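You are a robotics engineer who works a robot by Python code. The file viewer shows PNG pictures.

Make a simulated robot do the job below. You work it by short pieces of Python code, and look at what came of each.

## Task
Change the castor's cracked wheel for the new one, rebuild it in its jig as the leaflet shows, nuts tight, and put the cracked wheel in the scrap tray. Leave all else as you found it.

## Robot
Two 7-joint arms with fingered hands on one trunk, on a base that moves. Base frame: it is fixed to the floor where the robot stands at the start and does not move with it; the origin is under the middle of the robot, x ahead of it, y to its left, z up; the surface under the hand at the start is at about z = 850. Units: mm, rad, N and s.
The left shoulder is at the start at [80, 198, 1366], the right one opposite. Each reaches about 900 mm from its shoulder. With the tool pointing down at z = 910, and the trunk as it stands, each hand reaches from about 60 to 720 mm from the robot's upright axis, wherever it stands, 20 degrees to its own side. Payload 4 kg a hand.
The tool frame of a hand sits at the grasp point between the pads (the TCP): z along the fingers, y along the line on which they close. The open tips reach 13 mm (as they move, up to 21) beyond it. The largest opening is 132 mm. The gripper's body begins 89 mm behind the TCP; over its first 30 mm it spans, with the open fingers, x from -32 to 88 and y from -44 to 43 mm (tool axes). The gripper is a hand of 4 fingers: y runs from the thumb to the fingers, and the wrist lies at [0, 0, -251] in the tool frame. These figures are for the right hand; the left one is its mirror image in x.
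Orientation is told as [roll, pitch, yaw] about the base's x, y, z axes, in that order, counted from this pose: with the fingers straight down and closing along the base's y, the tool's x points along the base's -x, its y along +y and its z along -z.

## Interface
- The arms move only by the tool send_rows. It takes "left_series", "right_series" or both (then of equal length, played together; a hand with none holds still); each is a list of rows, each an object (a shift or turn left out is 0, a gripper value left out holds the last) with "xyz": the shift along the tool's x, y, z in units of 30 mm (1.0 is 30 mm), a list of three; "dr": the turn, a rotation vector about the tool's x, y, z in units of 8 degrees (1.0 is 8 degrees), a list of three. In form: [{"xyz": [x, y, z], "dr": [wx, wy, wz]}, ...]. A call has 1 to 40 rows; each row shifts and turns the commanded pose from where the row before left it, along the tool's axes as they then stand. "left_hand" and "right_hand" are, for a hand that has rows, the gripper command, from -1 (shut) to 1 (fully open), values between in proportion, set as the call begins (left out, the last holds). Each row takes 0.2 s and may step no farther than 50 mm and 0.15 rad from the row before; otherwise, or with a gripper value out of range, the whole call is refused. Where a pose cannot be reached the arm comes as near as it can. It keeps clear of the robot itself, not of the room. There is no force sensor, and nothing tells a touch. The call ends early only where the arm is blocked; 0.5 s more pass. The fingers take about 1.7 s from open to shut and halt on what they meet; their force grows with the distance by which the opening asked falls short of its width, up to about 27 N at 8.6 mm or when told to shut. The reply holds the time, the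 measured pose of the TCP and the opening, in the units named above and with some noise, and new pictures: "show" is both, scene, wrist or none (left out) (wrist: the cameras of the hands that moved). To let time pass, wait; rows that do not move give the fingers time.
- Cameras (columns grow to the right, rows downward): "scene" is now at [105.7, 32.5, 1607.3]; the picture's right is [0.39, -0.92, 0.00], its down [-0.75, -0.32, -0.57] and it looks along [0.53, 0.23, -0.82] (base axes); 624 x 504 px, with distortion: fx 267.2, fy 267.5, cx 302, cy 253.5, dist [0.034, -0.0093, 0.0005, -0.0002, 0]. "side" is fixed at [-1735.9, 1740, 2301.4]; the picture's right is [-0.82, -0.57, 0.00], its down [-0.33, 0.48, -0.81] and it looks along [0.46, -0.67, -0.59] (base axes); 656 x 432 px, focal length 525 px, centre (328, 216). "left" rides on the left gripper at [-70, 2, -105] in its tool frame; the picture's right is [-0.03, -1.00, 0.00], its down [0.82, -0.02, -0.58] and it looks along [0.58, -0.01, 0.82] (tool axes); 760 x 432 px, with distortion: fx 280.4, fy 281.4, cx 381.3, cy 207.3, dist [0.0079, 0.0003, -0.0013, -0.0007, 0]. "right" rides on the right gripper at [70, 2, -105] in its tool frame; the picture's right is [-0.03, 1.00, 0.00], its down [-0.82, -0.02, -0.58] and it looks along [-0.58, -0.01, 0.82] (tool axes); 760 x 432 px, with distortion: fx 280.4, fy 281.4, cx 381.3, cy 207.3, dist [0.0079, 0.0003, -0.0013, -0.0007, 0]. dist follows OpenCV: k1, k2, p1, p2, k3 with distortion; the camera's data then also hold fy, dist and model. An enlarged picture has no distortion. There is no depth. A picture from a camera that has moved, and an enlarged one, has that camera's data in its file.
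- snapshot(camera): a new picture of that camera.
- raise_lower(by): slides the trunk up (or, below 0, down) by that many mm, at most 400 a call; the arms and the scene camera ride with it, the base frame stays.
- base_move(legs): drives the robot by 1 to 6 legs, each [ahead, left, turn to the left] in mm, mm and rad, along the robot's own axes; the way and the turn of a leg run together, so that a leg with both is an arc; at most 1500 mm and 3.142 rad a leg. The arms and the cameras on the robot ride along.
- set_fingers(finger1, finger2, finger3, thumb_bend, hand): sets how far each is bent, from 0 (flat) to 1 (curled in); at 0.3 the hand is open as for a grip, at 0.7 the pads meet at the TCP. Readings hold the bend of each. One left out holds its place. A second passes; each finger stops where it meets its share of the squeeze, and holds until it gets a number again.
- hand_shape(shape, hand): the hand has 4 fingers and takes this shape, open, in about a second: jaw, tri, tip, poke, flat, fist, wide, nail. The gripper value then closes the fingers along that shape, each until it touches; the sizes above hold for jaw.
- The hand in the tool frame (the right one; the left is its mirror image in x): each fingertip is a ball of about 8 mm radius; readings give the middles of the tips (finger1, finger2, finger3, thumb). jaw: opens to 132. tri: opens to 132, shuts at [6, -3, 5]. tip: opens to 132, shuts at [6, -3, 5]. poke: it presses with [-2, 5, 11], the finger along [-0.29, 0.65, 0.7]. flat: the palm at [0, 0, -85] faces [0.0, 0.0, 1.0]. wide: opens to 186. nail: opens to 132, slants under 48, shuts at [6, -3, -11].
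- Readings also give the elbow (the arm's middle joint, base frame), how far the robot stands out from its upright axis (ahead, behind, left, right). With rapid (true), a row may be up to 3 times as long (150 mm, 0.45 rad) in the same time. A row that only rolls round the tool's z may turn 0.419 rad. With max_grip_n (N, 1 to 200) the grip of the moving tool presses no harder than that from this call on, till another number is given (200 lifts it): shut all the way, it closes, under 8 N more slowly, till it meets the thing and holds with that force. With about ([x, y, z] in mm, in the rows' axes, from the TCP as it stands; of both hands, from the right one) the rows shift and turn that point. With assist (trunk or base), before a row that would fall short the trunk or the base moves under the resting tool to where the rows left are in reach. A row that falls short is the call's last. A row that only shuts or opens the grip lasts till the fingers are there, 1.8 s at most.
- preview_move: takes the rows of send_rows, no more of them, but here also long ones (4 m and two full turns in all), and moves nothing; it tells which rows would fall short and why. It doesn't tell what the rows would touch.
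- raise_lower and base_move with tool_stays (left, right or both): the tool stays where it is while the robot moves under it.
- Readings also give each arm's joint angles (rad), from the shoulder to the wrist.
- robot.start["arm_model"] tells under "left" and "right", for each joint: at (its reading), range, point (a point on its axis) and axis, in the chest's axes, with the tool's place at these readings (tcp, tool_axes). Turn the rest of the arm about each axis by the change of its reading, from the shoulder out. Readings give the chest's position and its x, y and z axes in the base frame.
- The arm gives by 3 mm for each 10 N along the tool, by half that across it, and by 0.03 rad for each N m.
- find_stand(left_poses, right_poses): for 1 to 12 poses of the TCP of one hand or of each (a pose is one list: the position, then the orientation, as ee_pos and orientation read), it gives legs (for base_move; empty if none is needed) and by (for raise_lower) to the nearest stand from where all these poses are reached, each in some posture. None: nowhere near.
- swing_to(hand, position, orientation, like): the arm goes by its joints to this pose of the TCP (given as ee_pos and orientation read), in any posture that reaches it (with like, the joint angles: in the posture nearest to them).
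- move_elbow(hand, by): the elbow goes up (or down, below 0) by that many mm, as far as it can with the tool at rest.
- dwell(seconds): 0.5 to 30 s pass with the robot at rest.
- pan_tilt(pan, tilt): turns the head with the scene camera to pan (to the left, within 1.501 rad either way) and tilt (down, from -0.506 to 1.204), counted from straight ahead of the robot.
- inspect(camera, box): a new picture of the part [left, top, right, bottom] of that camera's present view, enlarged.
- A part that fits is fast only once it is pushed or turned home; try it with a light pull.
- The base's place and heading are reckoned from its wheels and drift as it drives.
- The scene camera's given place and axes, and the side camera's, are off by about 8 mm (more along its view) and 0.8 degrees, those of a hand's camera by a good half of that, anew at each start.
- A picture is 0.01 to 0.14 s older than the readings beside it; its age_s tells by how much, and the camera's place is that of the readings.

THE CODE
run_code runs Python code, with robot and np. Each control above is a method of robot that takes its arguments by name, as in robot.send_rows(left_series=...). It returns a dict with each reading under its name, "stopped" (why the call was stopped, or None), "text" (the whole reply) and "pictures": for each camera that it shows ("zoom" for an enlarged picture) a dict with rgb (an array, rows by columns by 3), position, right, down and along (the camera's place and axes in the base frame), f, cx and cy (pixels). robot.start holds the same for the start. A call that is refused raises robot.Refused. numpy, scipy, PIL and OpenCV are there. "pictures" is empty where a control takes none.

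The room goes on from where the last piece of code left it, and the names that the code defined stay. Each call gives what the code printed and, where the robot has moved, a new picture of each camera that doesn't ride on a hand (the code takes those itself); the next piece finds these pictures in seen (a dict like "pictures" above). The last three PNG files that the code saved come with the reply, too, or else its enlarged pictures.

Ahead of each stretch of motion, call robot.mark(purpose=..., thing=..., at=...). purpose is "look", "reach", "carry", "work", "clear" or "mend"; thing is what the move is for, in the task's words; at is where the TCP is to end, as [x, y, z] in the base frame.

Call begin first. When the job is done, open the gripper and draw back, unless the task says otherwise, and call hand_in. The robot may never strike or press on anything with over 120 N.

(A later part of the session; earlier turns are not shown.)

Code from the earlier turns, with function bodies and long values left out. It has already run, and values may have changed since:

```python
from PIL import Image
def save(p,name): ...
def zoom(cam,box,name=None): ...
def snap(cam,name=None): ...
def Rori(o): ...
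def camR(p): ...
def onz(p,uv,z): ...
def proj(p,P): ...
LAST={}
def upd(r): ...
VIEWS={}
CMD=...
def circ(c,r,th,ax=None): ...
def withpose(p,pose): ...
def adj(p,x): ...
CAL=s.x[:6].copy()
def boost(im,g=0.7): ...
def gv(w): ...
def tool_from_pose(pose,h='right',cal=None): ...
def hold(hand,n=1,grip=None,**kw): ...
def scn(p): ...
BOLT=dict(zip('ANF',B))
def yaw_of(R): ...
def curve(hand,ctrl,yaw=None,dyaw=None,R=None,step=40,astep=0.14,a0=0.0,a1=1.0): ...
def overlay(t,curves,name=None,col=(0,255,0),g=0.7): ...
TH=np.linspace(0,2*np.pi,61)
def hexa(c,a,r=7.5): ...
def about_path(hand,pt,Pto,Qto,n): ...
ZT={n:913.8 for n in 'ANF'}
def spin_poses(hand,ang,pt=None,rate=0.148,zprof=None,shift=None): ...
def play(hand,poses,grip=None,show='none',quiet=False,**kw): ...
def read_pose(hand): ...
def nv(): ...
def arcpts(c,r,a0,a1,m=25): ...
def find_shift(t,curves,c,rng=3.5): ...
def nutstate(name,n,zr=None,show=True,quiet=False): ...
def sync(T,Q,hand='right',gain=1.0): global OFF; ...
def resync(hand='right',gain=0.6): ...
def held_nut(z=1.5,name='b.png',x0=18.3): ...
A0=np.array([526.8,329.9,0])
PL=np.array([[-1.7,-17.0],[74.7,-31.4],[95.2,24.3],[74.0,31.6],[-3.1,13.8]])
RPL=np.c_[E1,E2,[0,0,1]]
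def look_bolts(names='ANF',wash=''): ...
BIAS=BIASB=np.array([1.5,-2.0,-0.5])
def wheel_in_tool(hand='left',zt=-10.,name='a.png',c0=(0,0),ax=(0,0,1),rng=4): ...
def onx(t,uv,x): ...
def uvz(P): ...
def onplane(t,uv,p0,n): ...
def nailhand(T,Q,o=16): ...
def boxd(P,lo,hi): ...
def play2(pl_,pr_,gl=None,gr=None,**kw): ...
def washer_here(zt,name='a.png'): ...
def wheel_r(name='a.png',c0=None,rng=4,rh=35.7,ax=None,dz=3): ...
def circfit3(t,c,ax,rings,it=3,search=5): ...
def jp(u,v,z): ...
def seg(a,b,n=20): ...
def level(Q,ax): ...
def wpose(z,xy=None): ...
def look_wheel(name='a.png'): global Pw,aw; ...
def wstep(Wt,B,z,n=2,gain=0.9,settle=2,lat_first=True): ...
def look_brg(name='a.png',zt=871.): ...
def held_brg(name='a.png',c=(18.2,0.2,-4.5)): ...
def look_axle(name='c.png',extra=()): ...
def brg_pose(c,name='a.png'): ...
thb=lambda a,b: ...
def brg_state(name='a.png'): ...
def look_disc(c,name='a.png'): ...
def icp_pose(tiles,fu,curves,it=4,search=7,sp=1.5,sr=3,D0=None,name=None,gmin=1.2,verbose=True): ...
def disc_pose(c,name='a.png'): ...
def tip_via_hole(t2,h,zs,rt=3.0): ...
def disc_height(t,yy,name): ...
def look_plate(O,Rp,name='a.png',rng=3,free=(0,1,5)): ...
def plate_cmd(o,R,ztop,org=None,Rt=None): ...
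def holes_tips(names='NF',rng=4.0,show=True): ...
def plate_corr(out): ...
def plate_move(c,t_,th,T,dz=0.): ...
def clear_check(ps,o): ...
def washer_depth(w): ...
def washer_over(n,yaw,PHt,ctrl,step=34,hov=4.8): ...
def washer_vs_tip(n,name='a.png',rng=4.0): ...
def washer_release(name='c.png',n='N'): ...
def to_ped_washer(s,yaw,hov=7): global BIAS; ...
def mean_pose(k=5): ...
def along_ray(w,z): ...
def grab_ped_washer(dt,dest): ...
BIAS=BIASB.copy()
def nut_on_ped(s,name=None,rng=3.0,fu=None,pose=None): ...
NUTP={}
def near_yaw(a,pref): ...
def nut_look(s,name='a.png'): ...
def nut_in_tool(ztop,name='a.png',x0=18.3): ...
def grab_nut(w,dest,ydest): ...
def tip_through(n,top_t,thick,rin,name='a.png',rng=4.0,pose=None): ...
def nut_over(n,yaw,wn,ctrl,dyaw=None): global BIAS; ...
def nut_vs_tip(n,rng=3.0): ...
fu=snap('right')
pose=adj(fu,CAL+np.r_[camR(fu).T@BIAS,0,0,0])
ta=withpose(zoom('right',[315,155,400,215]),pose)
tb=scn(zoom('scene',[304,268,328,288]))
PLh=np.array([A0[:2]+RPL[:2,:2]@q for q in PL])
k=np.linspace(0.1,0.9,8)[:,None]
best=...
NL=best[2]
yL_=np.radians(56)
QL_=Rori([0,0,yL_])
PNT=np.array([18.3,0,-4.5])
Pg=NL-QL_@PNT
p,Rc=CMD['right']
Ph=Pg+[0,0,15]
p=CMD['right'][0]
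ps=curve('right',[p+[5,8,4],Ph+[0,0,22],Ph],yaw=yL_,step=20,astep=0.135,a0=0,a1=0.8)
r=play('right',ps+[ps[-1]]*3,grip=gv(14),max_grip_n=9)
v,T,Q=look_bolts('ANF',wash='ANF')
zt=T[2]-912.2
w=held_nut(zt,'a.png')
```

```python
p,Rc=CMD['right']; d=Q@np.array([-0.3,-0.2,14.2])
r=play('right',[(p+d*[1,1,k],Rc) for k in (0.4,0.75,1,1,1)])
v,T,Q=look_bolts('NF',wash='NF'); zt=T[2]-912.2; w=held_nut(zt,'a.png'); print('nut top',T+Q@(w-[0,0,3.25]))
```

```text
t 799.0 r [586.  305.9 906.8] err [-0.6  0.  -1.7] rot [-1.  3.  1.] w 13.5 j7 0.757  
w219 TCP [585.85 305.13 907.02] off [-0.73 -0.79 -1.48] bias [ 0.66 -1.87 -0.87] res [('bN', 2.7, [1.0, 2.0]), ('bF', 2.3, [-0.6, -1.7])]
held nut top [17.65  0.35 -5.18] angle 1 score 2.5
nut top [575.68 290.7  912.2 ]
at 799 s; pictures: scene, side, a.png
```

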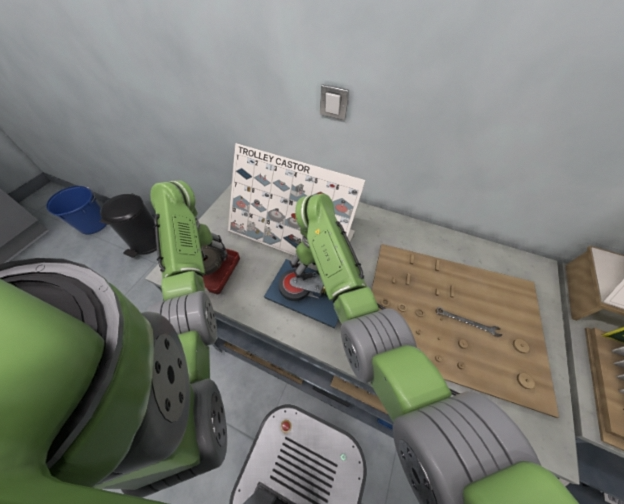

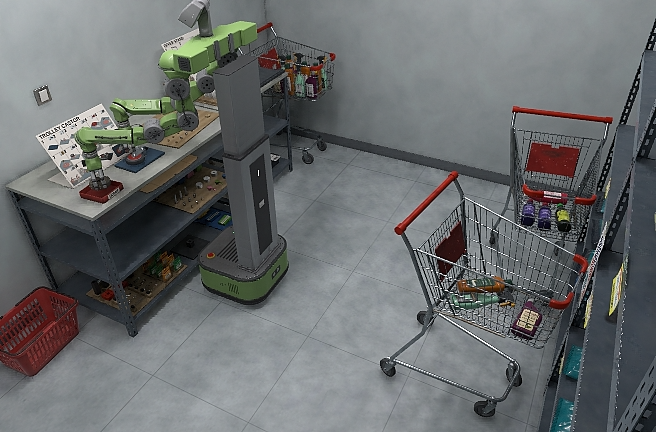

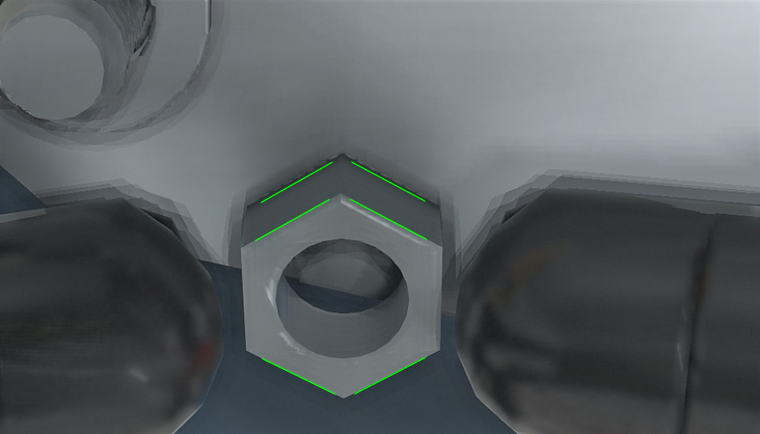

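```python
p,Rc=CMD['right']; p=p+Q@np.array([-0.2,0.2,-0.6])
r=play('right',[(p,Rc)]*2,grip=-1,max_grip_n=3); print(r['right_fingertips']); held_nut(-4.6,'b.png')
robot.mark(purpose='carry',thing='nut',at=list(np.array([*BOLT['F'][:2],920.2])-Rori([0,0,np.radians(110)])@PNT))
r=play('right',[(p+[0,0,z],Rc) for z in (3,9,18)],max_grip_n=2.5); print(r['right_fingertips']); wn=held_nut(-4.3,'a.png')
```

```text
t 800.1 r [586.5 307.  907. ] err [-0.   0.8 -2.1] rot [-1.  3.  1.] w 3.0 j7 0.759  
[[17.6, 11.2, -10.9], [-18.4, 6.4, -10.7], [-17.5, -6.7, -11.0], [18.0, -11.5, -10.7]]
held nut top [17.55  0.   -4.6 ] angle -1 score 2.1
t 801.2 r [585.4 308.2 925.8] err [-1.1  2.  -1.3] rot [1. 2. 1.] w 2.3 j7 0.712  
[[17.6, 11.2, -10.9], [-18.4, 6.4, -10.7], [-17.5, -6.7, -11.0], [18.0, -11.5, -10.7]]
held nut top [17.7  -0.15 -4.3 ] angle 0 score 1.9
at 801 s; pictures: scene, side, b.png, a.png
```

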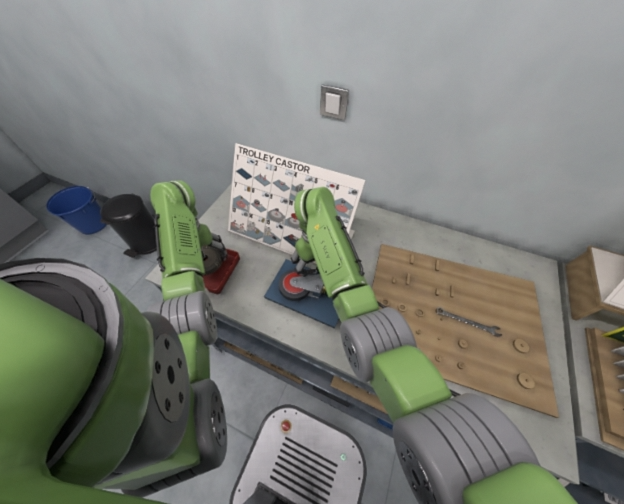

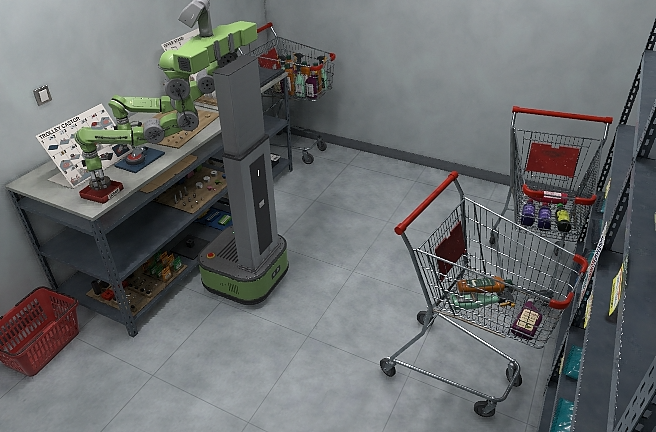

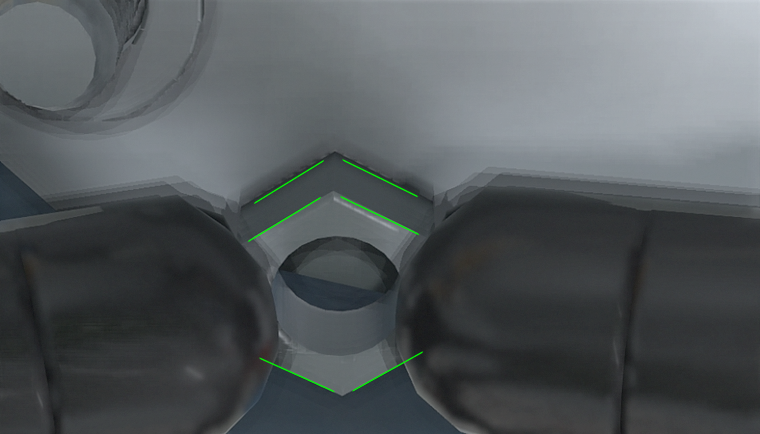

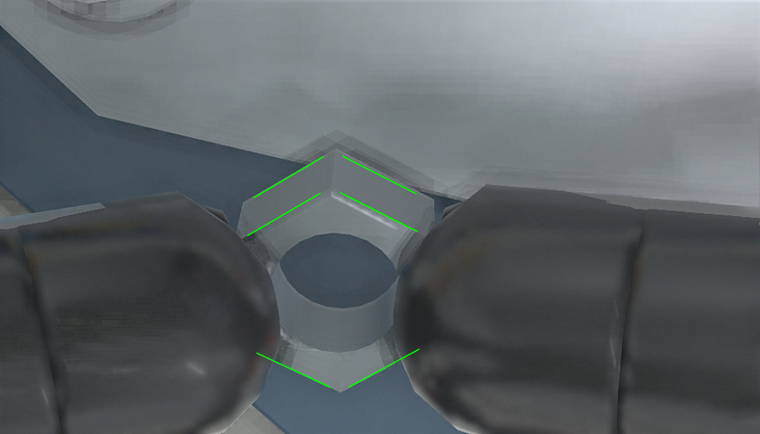

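```python
def nut_vs_tip(n,rng=3.0,ztop=-4.3,name='a.png'):
    w=held_nut(ztop,None); top=w-[0,0,3.25]
    h,B,Q=tip_through(n,top,6.5,4.4,name=name,rng=rng)
    fu=snap('right'); pose=adj(fu,CAL+np.r_[camR(fu).T@BIAS,0,0,0]); T,Q=tool_from_pose(pose); dz=0.5*(read_pose('right')[0][2]-0.5-T[2]); pose=(pose[0]+[0,0,dz],pose[1]); T=T+[0,0,dz]
    t=withpose(zoom('right',[345,105,415,160]),pose); yy=np.degrees(yaw_of(Q))+180; c=np.array([*BOLT[n][:2],907.3])
    uv,s=find_shift(t,[arcpts(c,7.85,yy-60,yy+60),arcpts(c,4.4,yy-30,yy+30)],c,4); Wc=onz(t,uv,907.3)
    print('in tool: tip - nut',Q.T@(B-h),'washer - nut',(Q.T@(Wc-h))[:2],'%.1f'%s); return top,h,B,Wc,T,Q
resync(gain=0.5); top=wn-[0,0,3.25]; yS=np.radians(112)
ps=about_path('right',top,BOLT['F']+[0,0,10.0],Rori([0,0,yS]),8)
r=play('right',ps+[ps[-1]]*4)
top,h,B,Wc,T,Q=nut_vs_tip('F')
```

```text
t 803.7 r [571.  282.2 924.9] err [-0.6 -1.2 -0.3] rot [-4.  3.  4.] w 2.3 j7 -0.353  
held nut top [17.85 -0.1  -4.3 ] angle 2 score 2.0
top [578.45 264.16 928.66] tip [578.67 265.55 919.5 ] tip - part [0.22 1.38] map - part [-0.08  2.88] 2.28
in tool: tip - nut [-1.22 -0.72  9.16] washer - nut [-1.7  -1.38] 2.5
at 804 s; pictures: scene, side, a.png
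```

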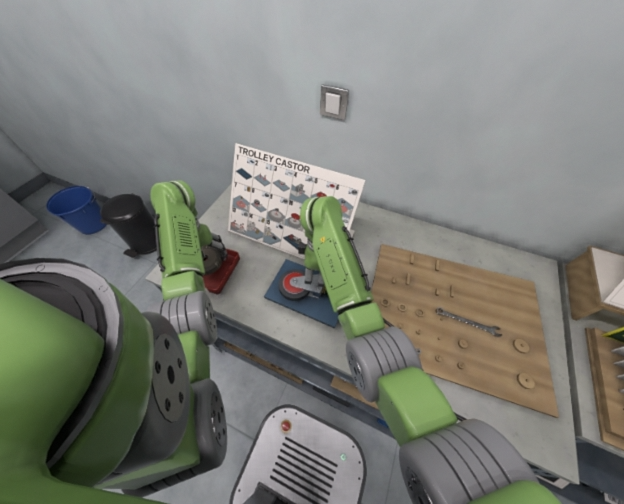

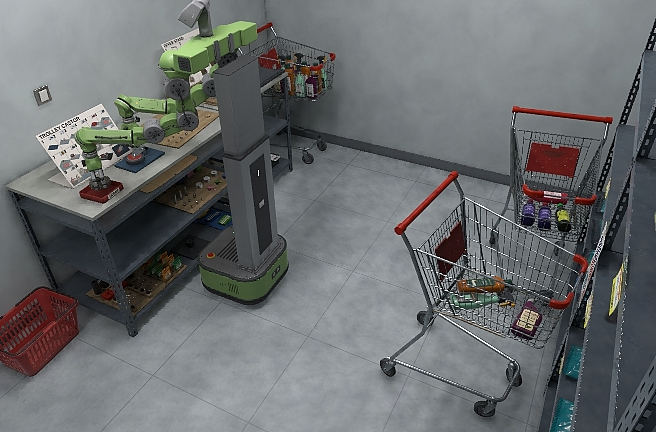

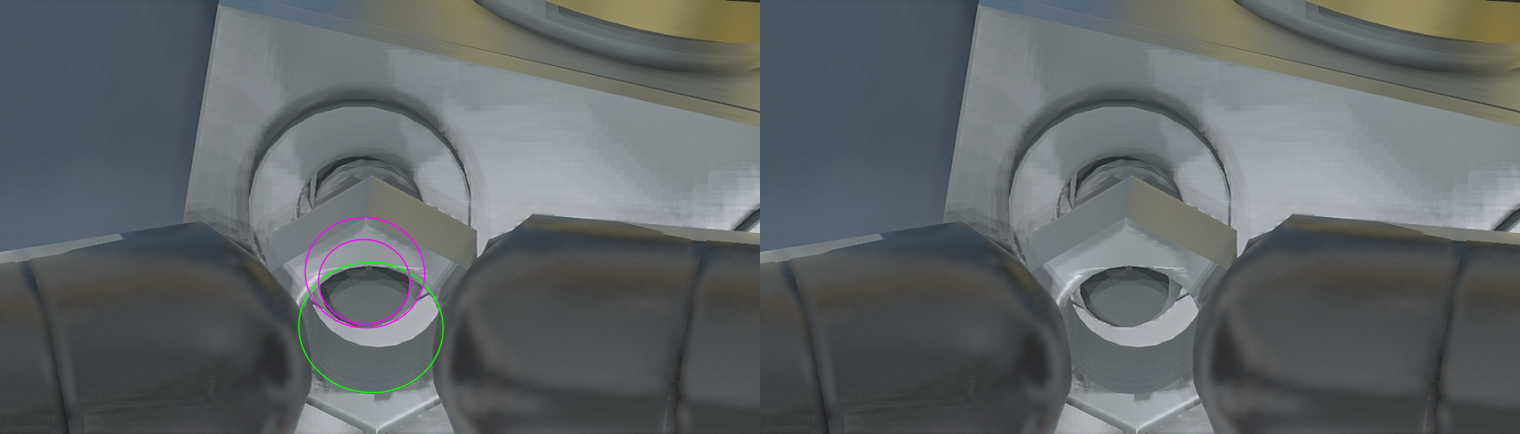

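```python
def nut_step(n,h,B,Q,dz,gain=0.8,rows=3):
    p,Rc=CMD['right']; d=np.r_[(B-h)[:2]*gain,-dz]
    ps=[(p+d*[1,1,0.3],Rc)]+[(p+d,Rc)]*(rows-1)
    r=play('right',ps); print(r['right_fingertips'][0],r['right_fingertips'][3])
    return nut_vs_tip(n,2.5)
top,h,B,Wc,T,Q=nut_step('F',h,B,Q,1.6)
```

```text
t 804.4 r [571.9 282.8 923.5] err [ 0.1 -1.7 -0.1] rot [-1.  1.  0.] w 2.3 j7 -0.342  
[17.6, 11.2, -10.9] [18.0, -11.5, -10.7]
held nut top [17.8 -0.2 -4.3] angle 1 score 2.0
top [578.78 264.99 926.78] tip [577.57 265.05 919.5 ] tip - part [-1.21  0.06] map - part [-0.41  2.06] 2.57
in tool: tip - nut [-0.54  1.09  7.28] washer - nut [-0.7   0.42] 2.5
at 804 s; pictures: scene, side, a.png
```

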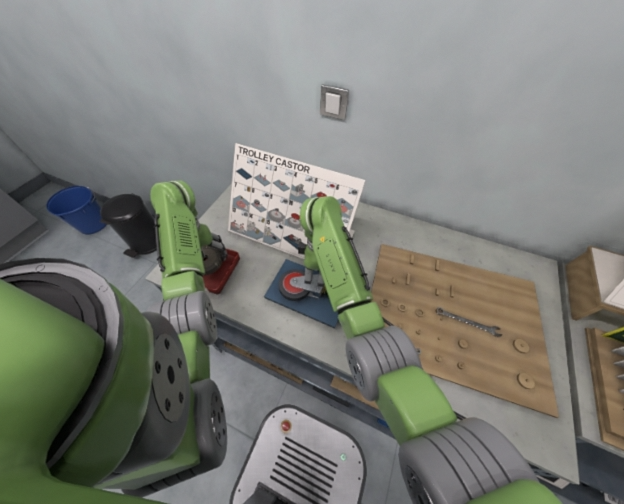

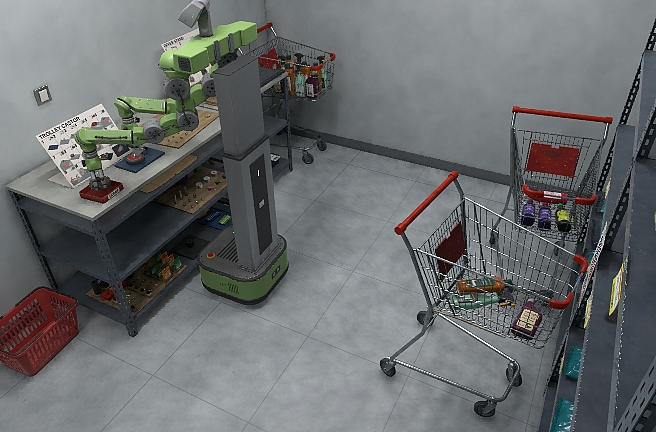

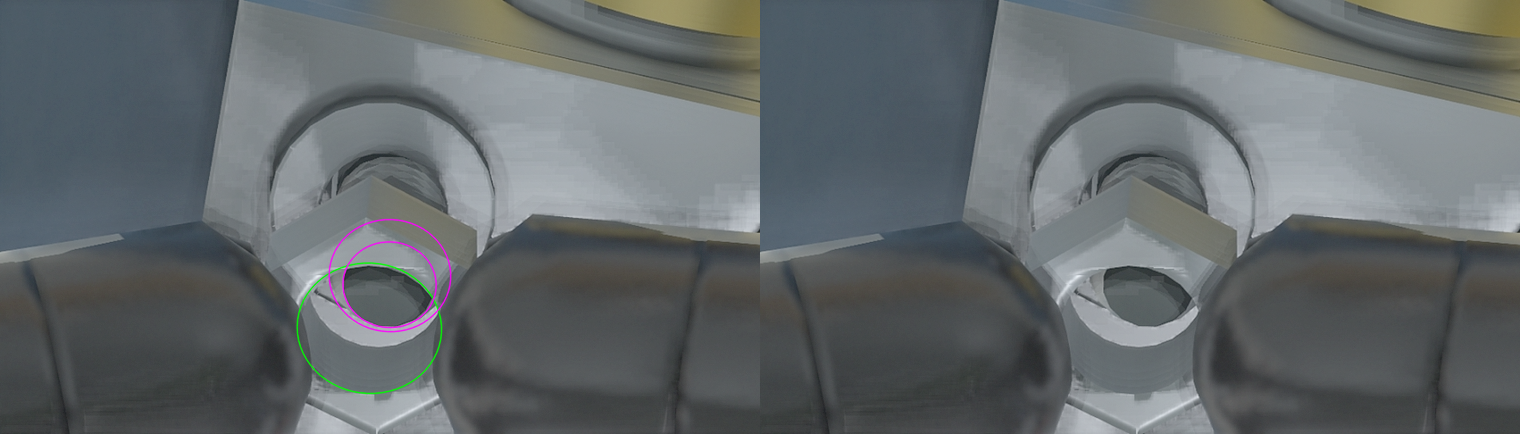

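```python
B2=h+Q@np.array([-0.4,0.7,7.3])
top,h,B,Wc,T,Q=nut_step('F',h,B2,Q,0.9,gain=0.9)
```

```text
t 805.1 r [571.9 284.4 923.2] err [ 0.8 -0.2  0.5] rot [-3. -1.  2.] w 2.3 j7 -0.34  
[17.6, 11.2, -10.9] [18.0, -11.5, -10.7]
held nut top [17.8 -0.2 -4.3] angle 1 score 2.0
top [578.25 265.65 927.08] tip [577.87 266.25 919.5 ] tip - part [-0.38  0.6 ] map - part [0.12 1.4 ] 2.40
in tool: tip - nut [-0.71  0.13  7.58] washer - nut [-0.88 -0.55] 2.4
at 805 s; pictures: scene, side, a.png
```

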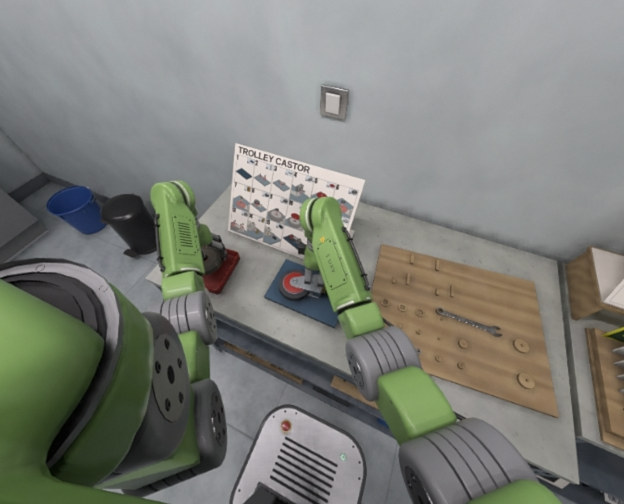

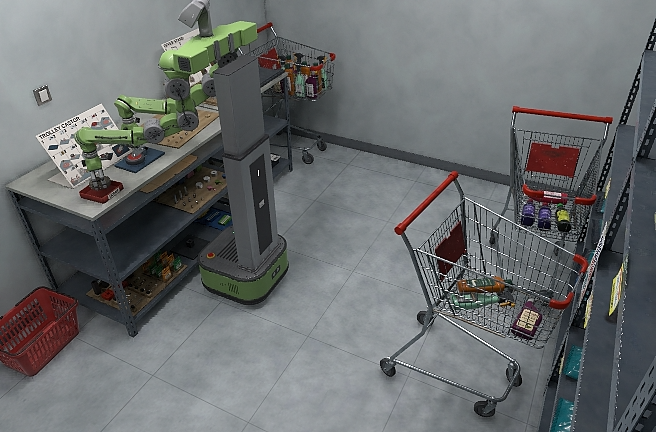

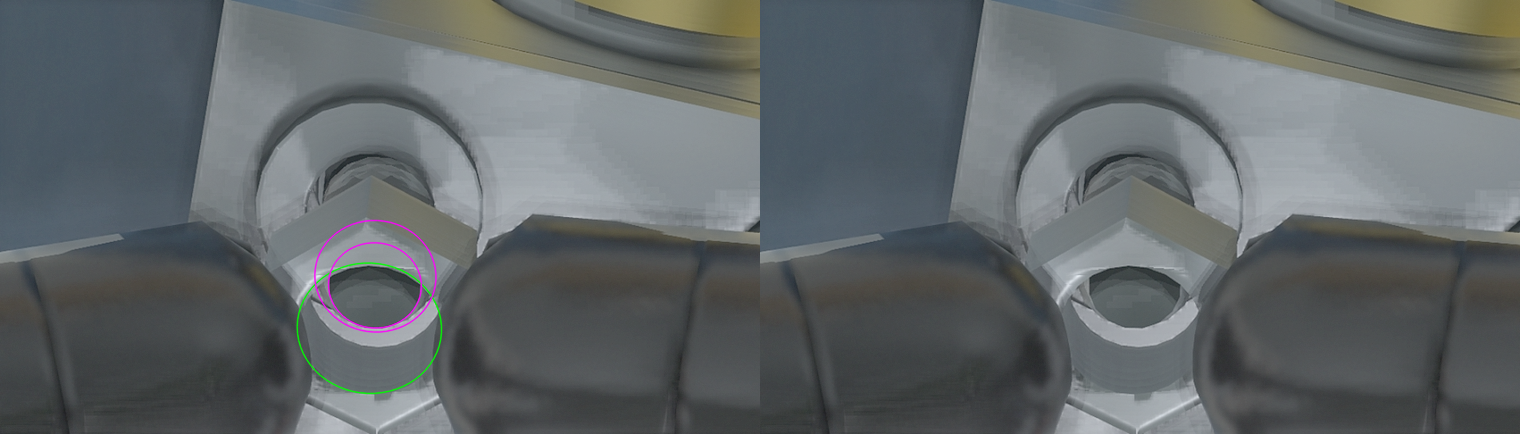

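```python
B2=h+Q@np.array([-0.35,-0.1,7.3])
top,h,B,Wc,T,Q=nut_step('F',h,B2,Q,2.2,gain=0.9)
```

```text
t 806.1 r [572.4 284.7 920.9] err [ 1.4 -0.2  0.4] rot [-3. -1.  2.] w 2.3 j7 -0.332  
[17.6, 11.2, -10.9] [18.0, -11.5, -10.7]
held nut top [17.7 -0.1 -4.3] angle 0 score 2.1
top [578.41 266.31 924.34] tip [577.97 266.35 919.5 ] tip - part [-0.44  0.04] map - part [-0.04  0.74] 2.74
in tool: tip - nut [-0.2   0.39  4.84] washer - nut [-0.32 -0.29] 2.6
at 806 s; pictures: scene, side, a.png
```

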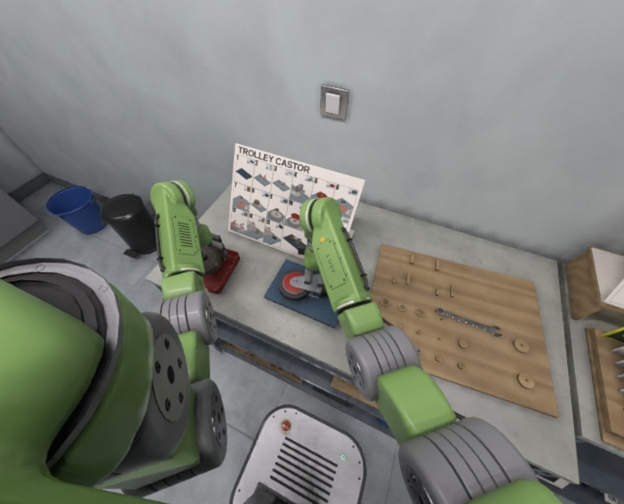

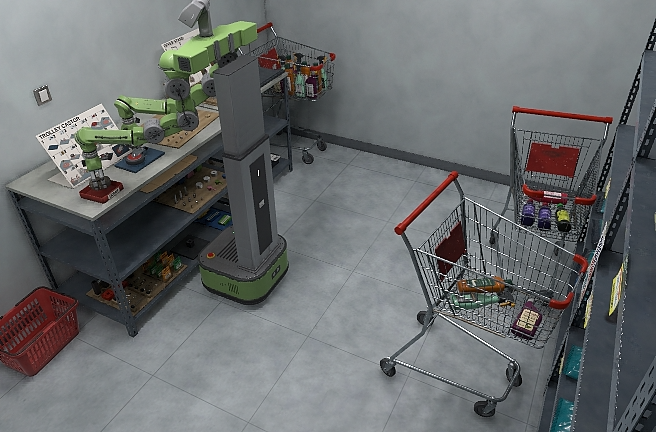

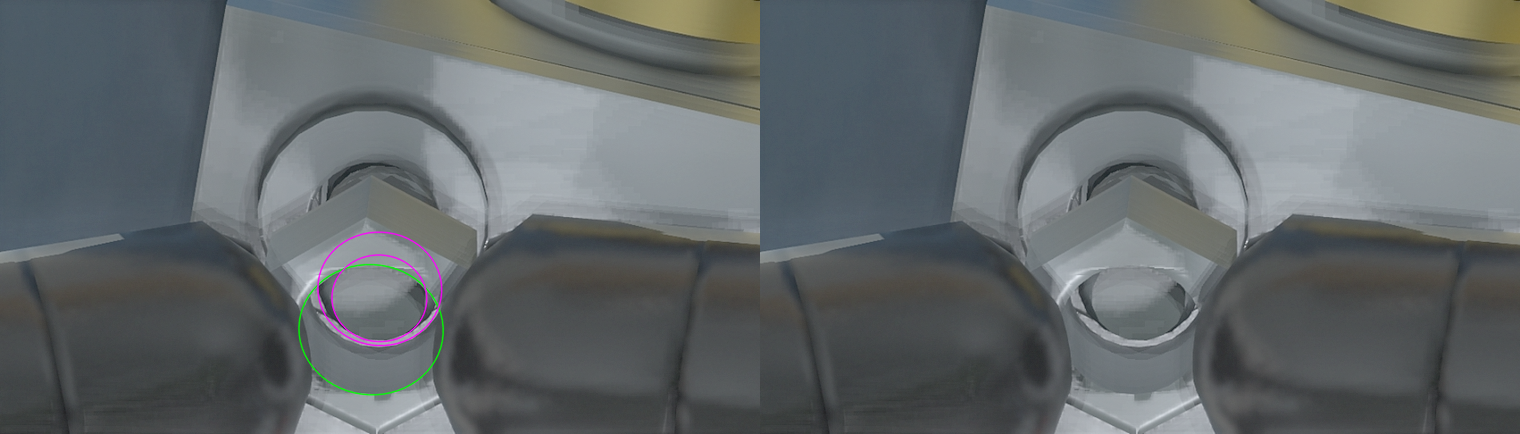

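```python
top,h,B,Wc,T,Q=nut_step('F',h,h+Q@np.array([-0.1,0.1,4]),Q,2.3,gain=0.9)
```

```text
t 806.8 r [571.  284.2 918.3] err [ 0.1 -0.7  0.1] rot [-3. -1.  2.] w 2.3 j7 -0.326  
[17.6, 11.2, -10.9] [18.0, -11.5, -10.7]
held nut top [17.7  -0.15 -4.3 ] angle 0 score 2.1
top [578.3  267.78 922.42] tip [578.37 267.05 919.5 ] tip - part [ 0.07 -0.73] map - part [ 0.07 -0.73] 2.78
in tool: tip - nut [0.7  0.21 2.92] washer - nut [ 0.51 -0.53] 2.7
at 807 s; pictures: scene, side, a.png
```

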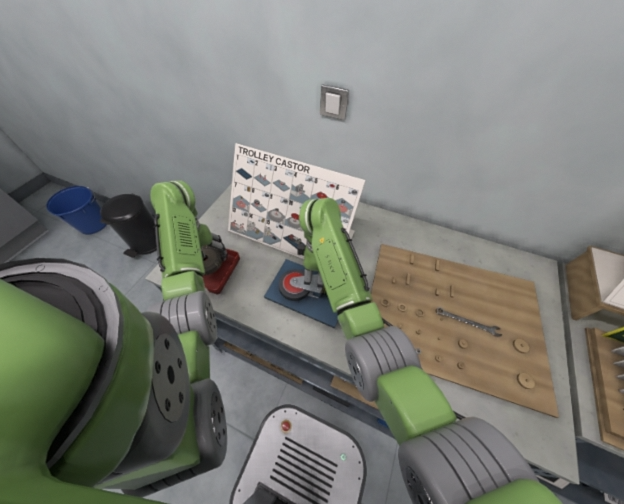

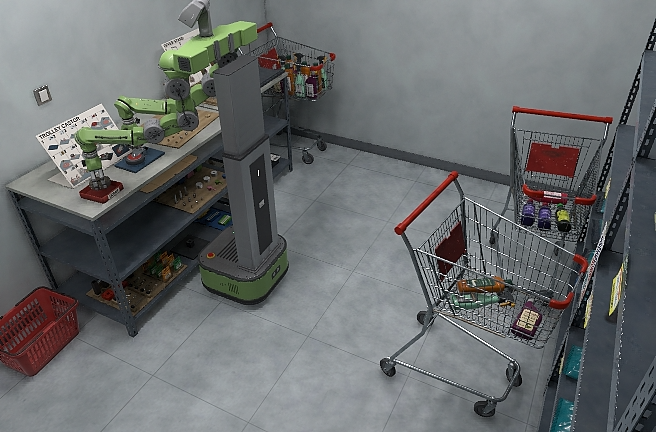

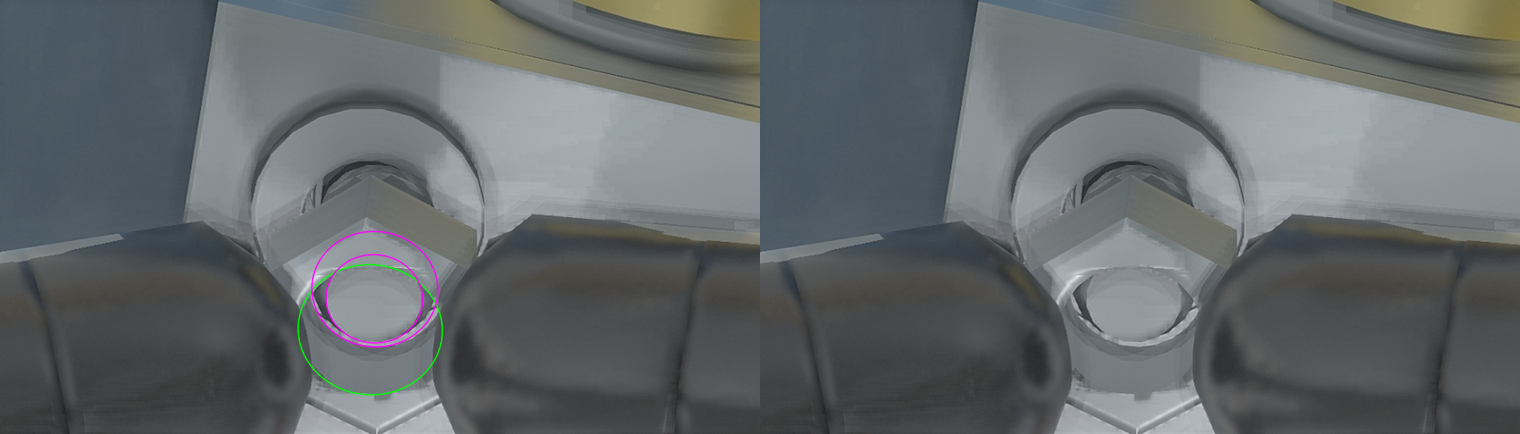

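```python
top,h,B,Wc,T,Q=nut_step('F',h,h+Q@np.array([0.5,-0.1,3]),Q,2.0,gain=0.9)
```

```text
t 807.7 r [572.9 285.2 917.1] err [1.7 0.7 0.9] rot [-3. -1.  2.] w 2.2 j7 -0.319  
[17.6, 11.2, -10.9] [18.0, -11.5, -10.7]
held nut top [18.   0.2 -4.3] angle 0 score 2.0
top [579.32 268.11 920.79] tip [579.27 268.75 919.5 ] tip - part [-0.05  0.64] map - part [-0.95 -1.06] 2.47
in tool: tip - nut [-0.61 -0.19  1.29] washer - nut [0.   0.51] 1.7
at 808 s; pictures: scene, side, a.png
```

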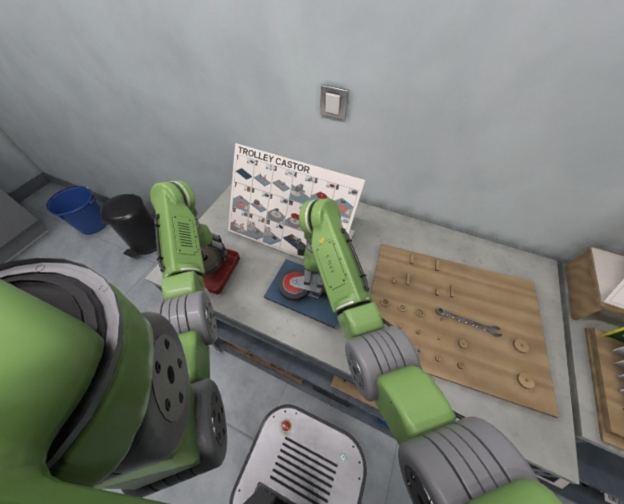

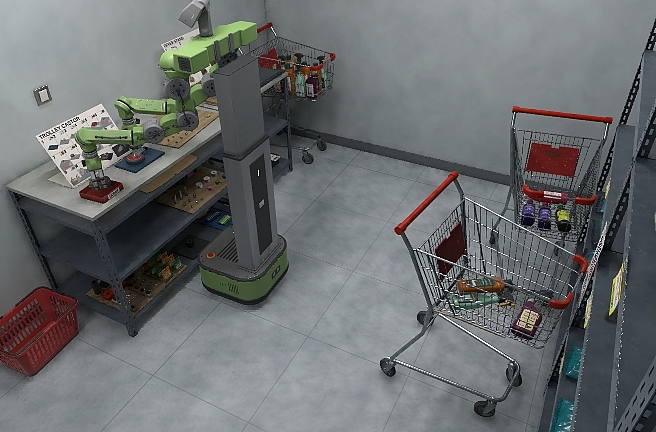

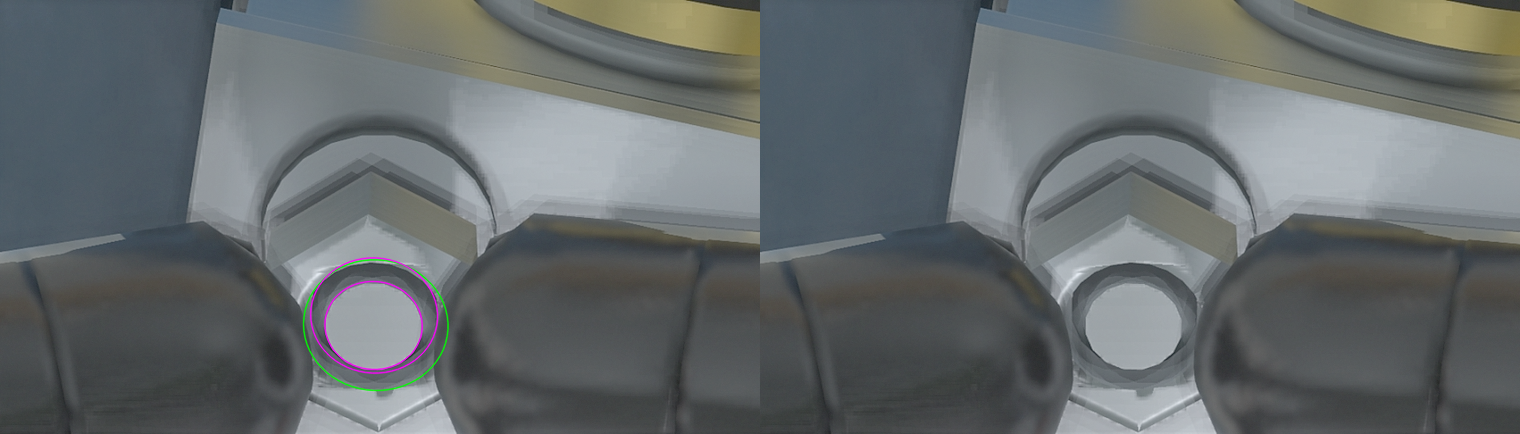

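```python
TURN={'A':0.,'N':0.,'F':0.}
def first_stroke(n,top,ang):
    robot.mark(purpose='work',thing='nut',at=list(CMD['right'][0]))
    ps=spin_poses('right',-ang,pt=top,rate=0.25,zprof=lambda a:-0.3*min(1,a*5)-1.25*ang/2/np.pi*a)
    r=play('right',ps+[ps[-1]],max_grip_n=4,rapid=True); print(r['right_fingertips'])
    held_nut(-4.3,'b.png'); TURN[n]+=np.degrees(ang)
    p,Rc=CMD['right']; robot.mark(purpose='clear',thing='nut',at=list(p+[0,0,12]))
    r=play('right',[(p,Rc)]*3+[(p+[0,0,4],Rc),(p+[0,0,12],Rc)],grip=gv(15),max_grip_n=9)
    ZT[n]=920.2-1.25*ang/2/np.pi
    T,Q=nutstate(nv(),n,zr=np.arange(917.5,921.2,.15)); return T,Q
T,Q=first_stroke('F',top,np.radians(160)); print(np.degrees(yaw_of(Q)))
```

```text
t 810.7 r [588.5 254.1 915.9] err [-1.1 -0.2  0.6] rot [-0.  5.  1.] w 2.5 j7 2.36  
[[18.1, 11.8, -10.3], [-17.5, 5.9, -12.3], [-18.1, -6.1, -11.6], [17.5, -11.0, -9.5]]
held nut top [17.8  0.5 -4.3] angle 0 score 2.2
t 812.9 r [590.2 254.8 927.2] err [ 0.6  0.5 -0.1] rot [-2.  5.  6.] w 14.6 j7 2.325  
w220 TCP [589.49 254.49 928.  ] off [-0.12  0.21  0.66] bias [ 1.25 -1.97 -0.8 ] res [('bF', 2.5, [0.1, -0.2])]
hex score 2.5 angle 13 top 920.15 nut centre in tool [16.7  0.3 11.2] found [2.5]
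-47.75242319628069
at 813 s; pictures: scene, side, b.png, a.png
```

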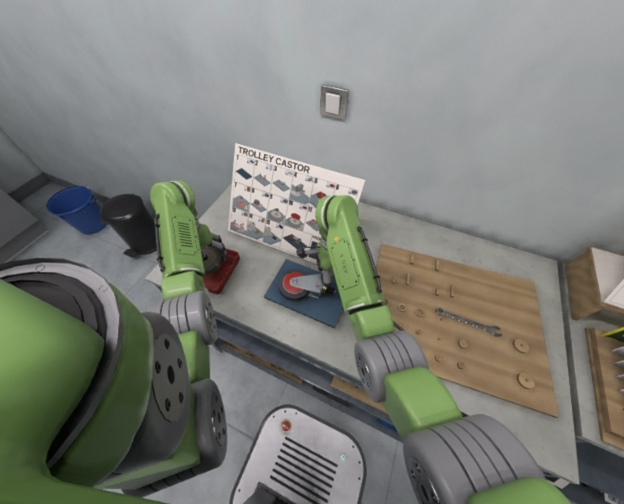

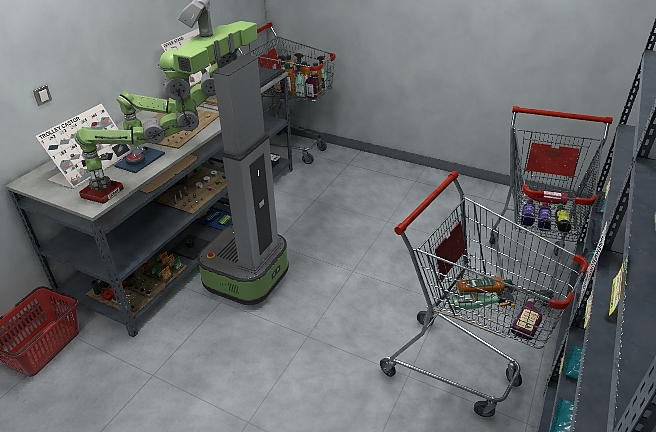

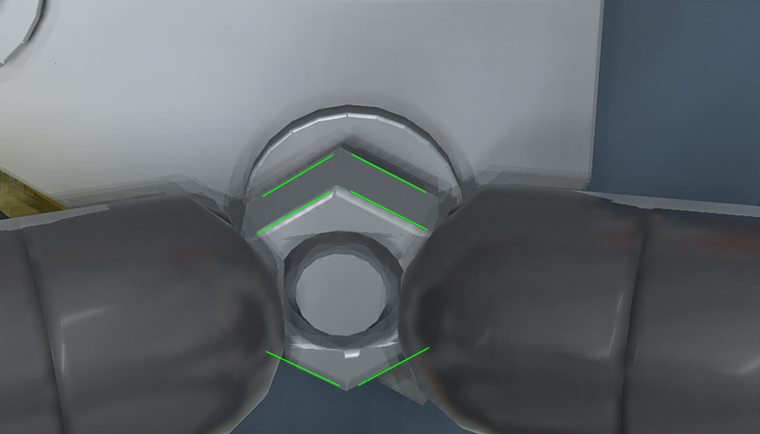

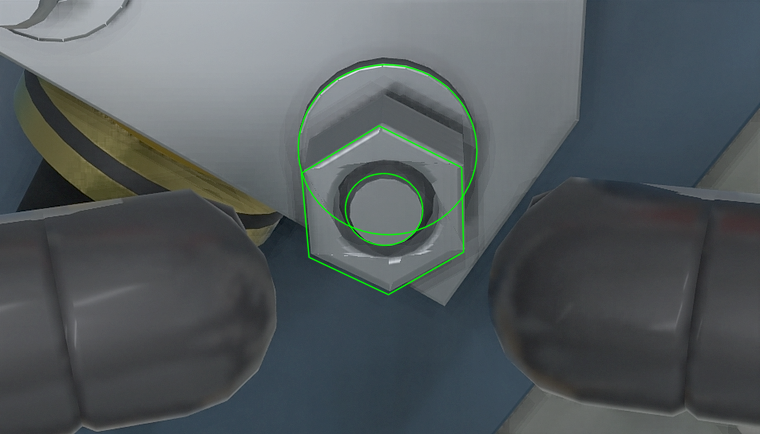

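```python
def to_nut(s,yaw,dyaw,hov=7):
    global BIAS
    resync(gain=0.5); BIAS=BIASB.copy(); Qs=Rori([0,0,yaw]); c=NUTP[s][0]; Pg=c-Qs@PNT; Ph=Pg+[0,0,hov]
    robot.mark(purpose='reach',thing='nut',at=list(Pg)); p=CMD['right'][0]
    ps=curve('right',[p+[0,-40,22],Ph+[0,20,65],Ph],dyaw=dyaw,R=Qs,step=42,astep=0.27,a0=0.03,a1=0.85); print(clear_check(ps,15))
    r=play('right',ps+[ps[-1]]*3,rapid=True,grip=gv(14.5))
    return ped_nut_look()
def ped_nut_look(name='a.png'):
    fu=snap('right'); T,Q=tool_from_pose(adj(fu,CAL+np.r_[camR(fu).T@BIAS,0,0,0])); zt=0.5*(T[2]+read_pose('right')[0][2]-0.5)-873
    w=held_nut(zt,name); return w-[0,0,3.25],T,Q
NUTP['t2']=(np.array([532.8,1.5,873.]),np.radians(30))
w,T,Q=to_nut('t2',np.radians(150),np.radians(198))
fu=snap('right'); save(fu,'b.png'); pose=adj(fu,CAL+np.r_[camR(fu).T@BIAS,0,0,0])
try: c,a,im=nut_on_ped('t3','c.png',fu=fu,pose=pose); NUTP['t3']=(c,a)
except Exception as e: print(e)
```

```text
[ 15.  21.  28.  38.  50.  61.  74.  76.  81.  88.  94.  95.  98. 107. 108.]
t 816.6 r [516.8  11.6 875. ] err [-0.2  1.  -0.5] rot [ 3. -4. -3.] w 14.6 j7 -1.452  
held nut top [19.2  -0.4   1.22] angle 0 score 2.3
t3 nut [544.06 -48.9  873.  ] angle 2.0 1.0 2.1
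at 817 s; pictures: scene, side, a.png, b.png, c.png
```

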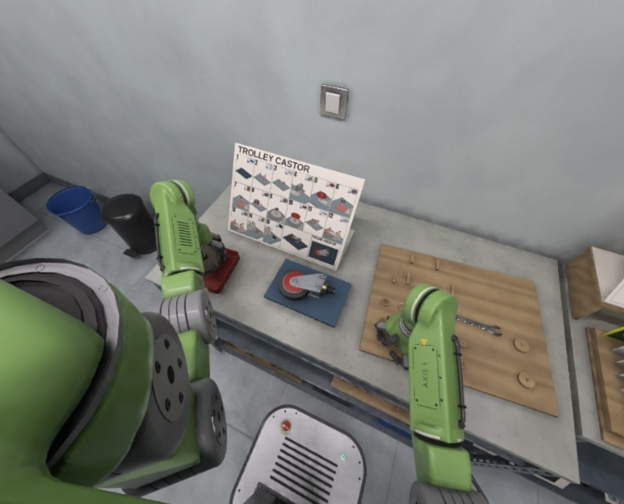

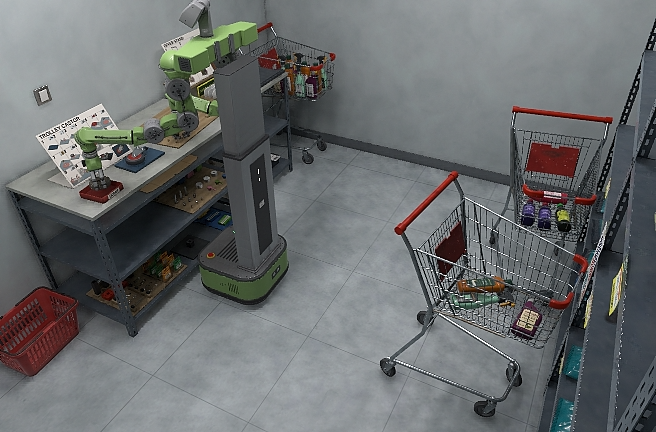

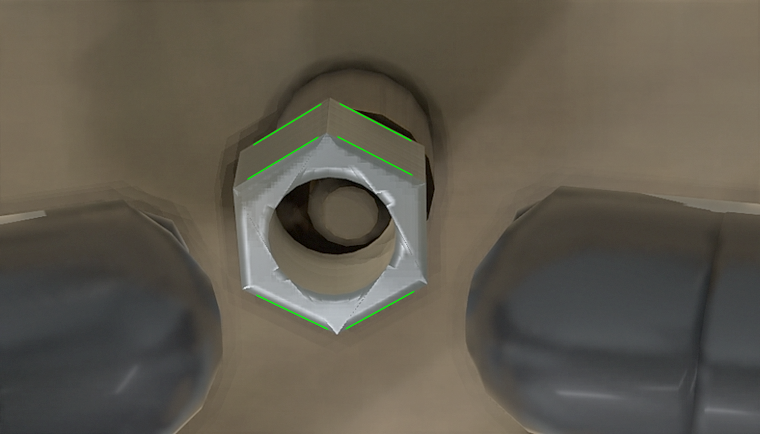

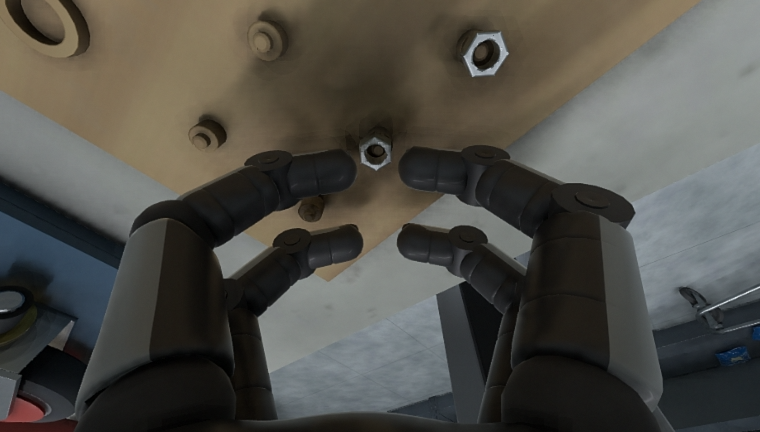

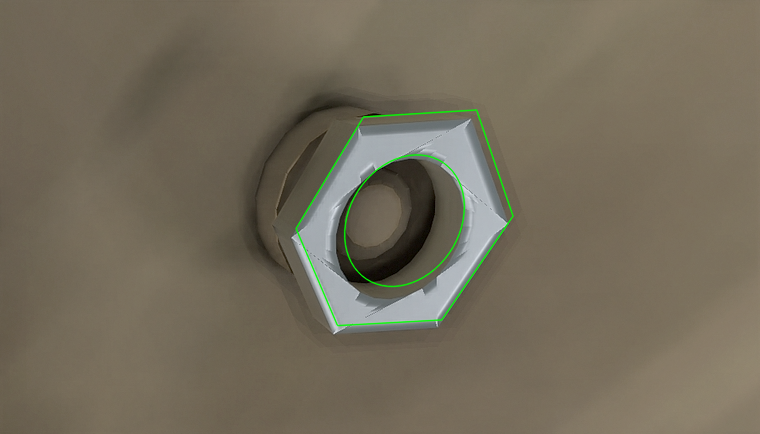

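```python
p,Rc=CMD['right']
d=Rc@np.array([19.2-18.3,-0.4,0]); d[2]=-5.7
robot.mark(purpose='reach',thing='nut',at=list(p+d))
r=play('right',[(p+d*[1,1,0.45],Rc),(p+d,Rc),(p+d,Rc)])
print(r['right_fingertips'])
w,T,Q=ped_nut_look(); print(w,T)
```

```text
t 817.3 r [519.4   9.8 870.2] err [ 1.5 -0.7  0.4] rot [ 5. -2. -5.] w 14.6 j7 -1.445  
[[18.0, 15.9, -10.0], [-18.2, 15.3, -11.1], [-17.8, -15.0, -11.3], [18.1, -14.8, -10.8]]
held nut top [17.25 -1.   -2.65] angle 0 score 2.2
[17.25 -1.   -2.65] [516.68   9.61 870.99]
at 817 s; pictures: scene, side, a.png
```

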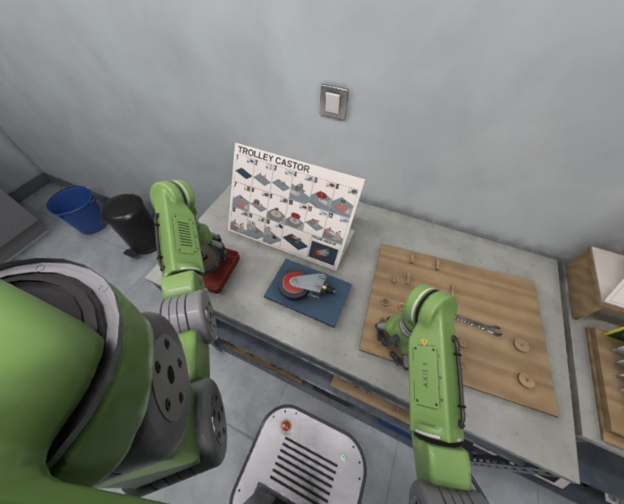

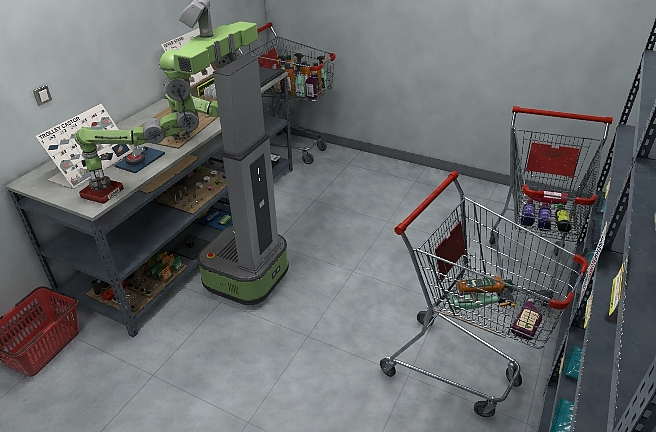

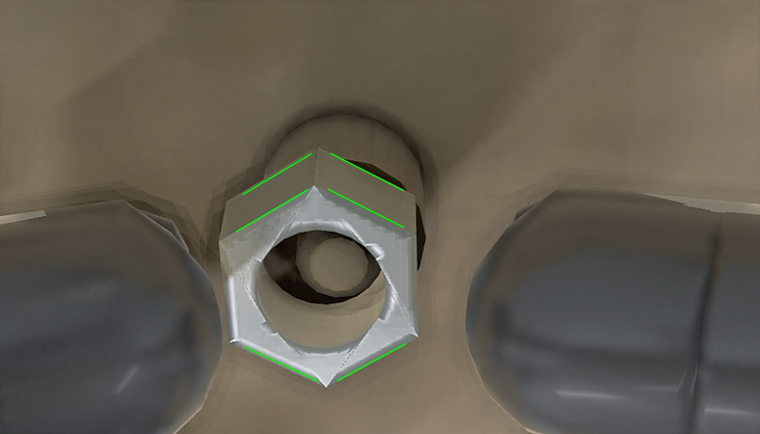

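```python
p,Rc=CMD['right']
d=Rc@np.array([-0.9,-0.9,0]); d[2]=-1.5
r=play('right',[(p+d,Rc)]*2)
w,T,Q=ped_nut_look(); print(w,T)
```

```text
t 818.2 r [517.5  11.  867.6] err [-0.1 -0.8 -0.7] rot [ 4. -5. -2.] w 14.6 j7 -1.433  
held nut top [18.75  0.25 -5.24] angle 0 score 2.1
[18.75  0.25 -5.24] [516.39  11.32 868.42]
at 818 s; pictures: scene, side, a.png
```

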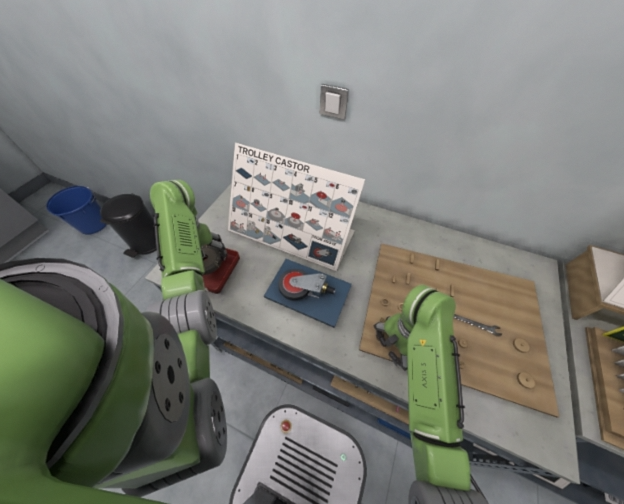

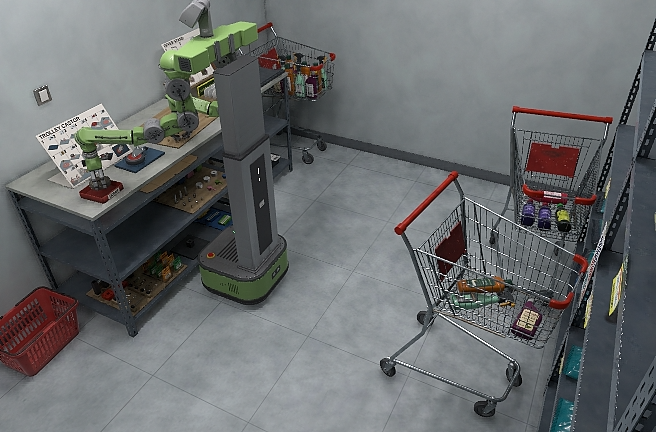

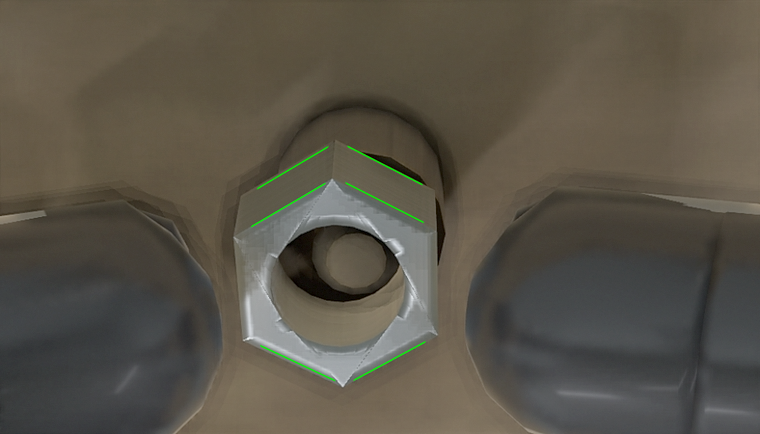

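```python
r=hold('right',1,grip=-1,max_grip_n=3); print(r['right_fingertips'])
w=held_nut(-5.0,'a.png')
```

```text
t 819.9 r [517.8  11.4 868. ] err [ 0.2 -0.4 -0.3] rot [ 4. -7. -3.] w 2.6 j7 -1.431  
[[18.8, 11.4, -9.4], [-17.7, 6.6, -11.3], [-18.6, -5.5, -10.8], [17.2, -11.0, -10.8]]
held nut top [18.55  0.3  -5.  ] angle 0 score 2.1
at 820 s; pictures: scene, side, a.png
```

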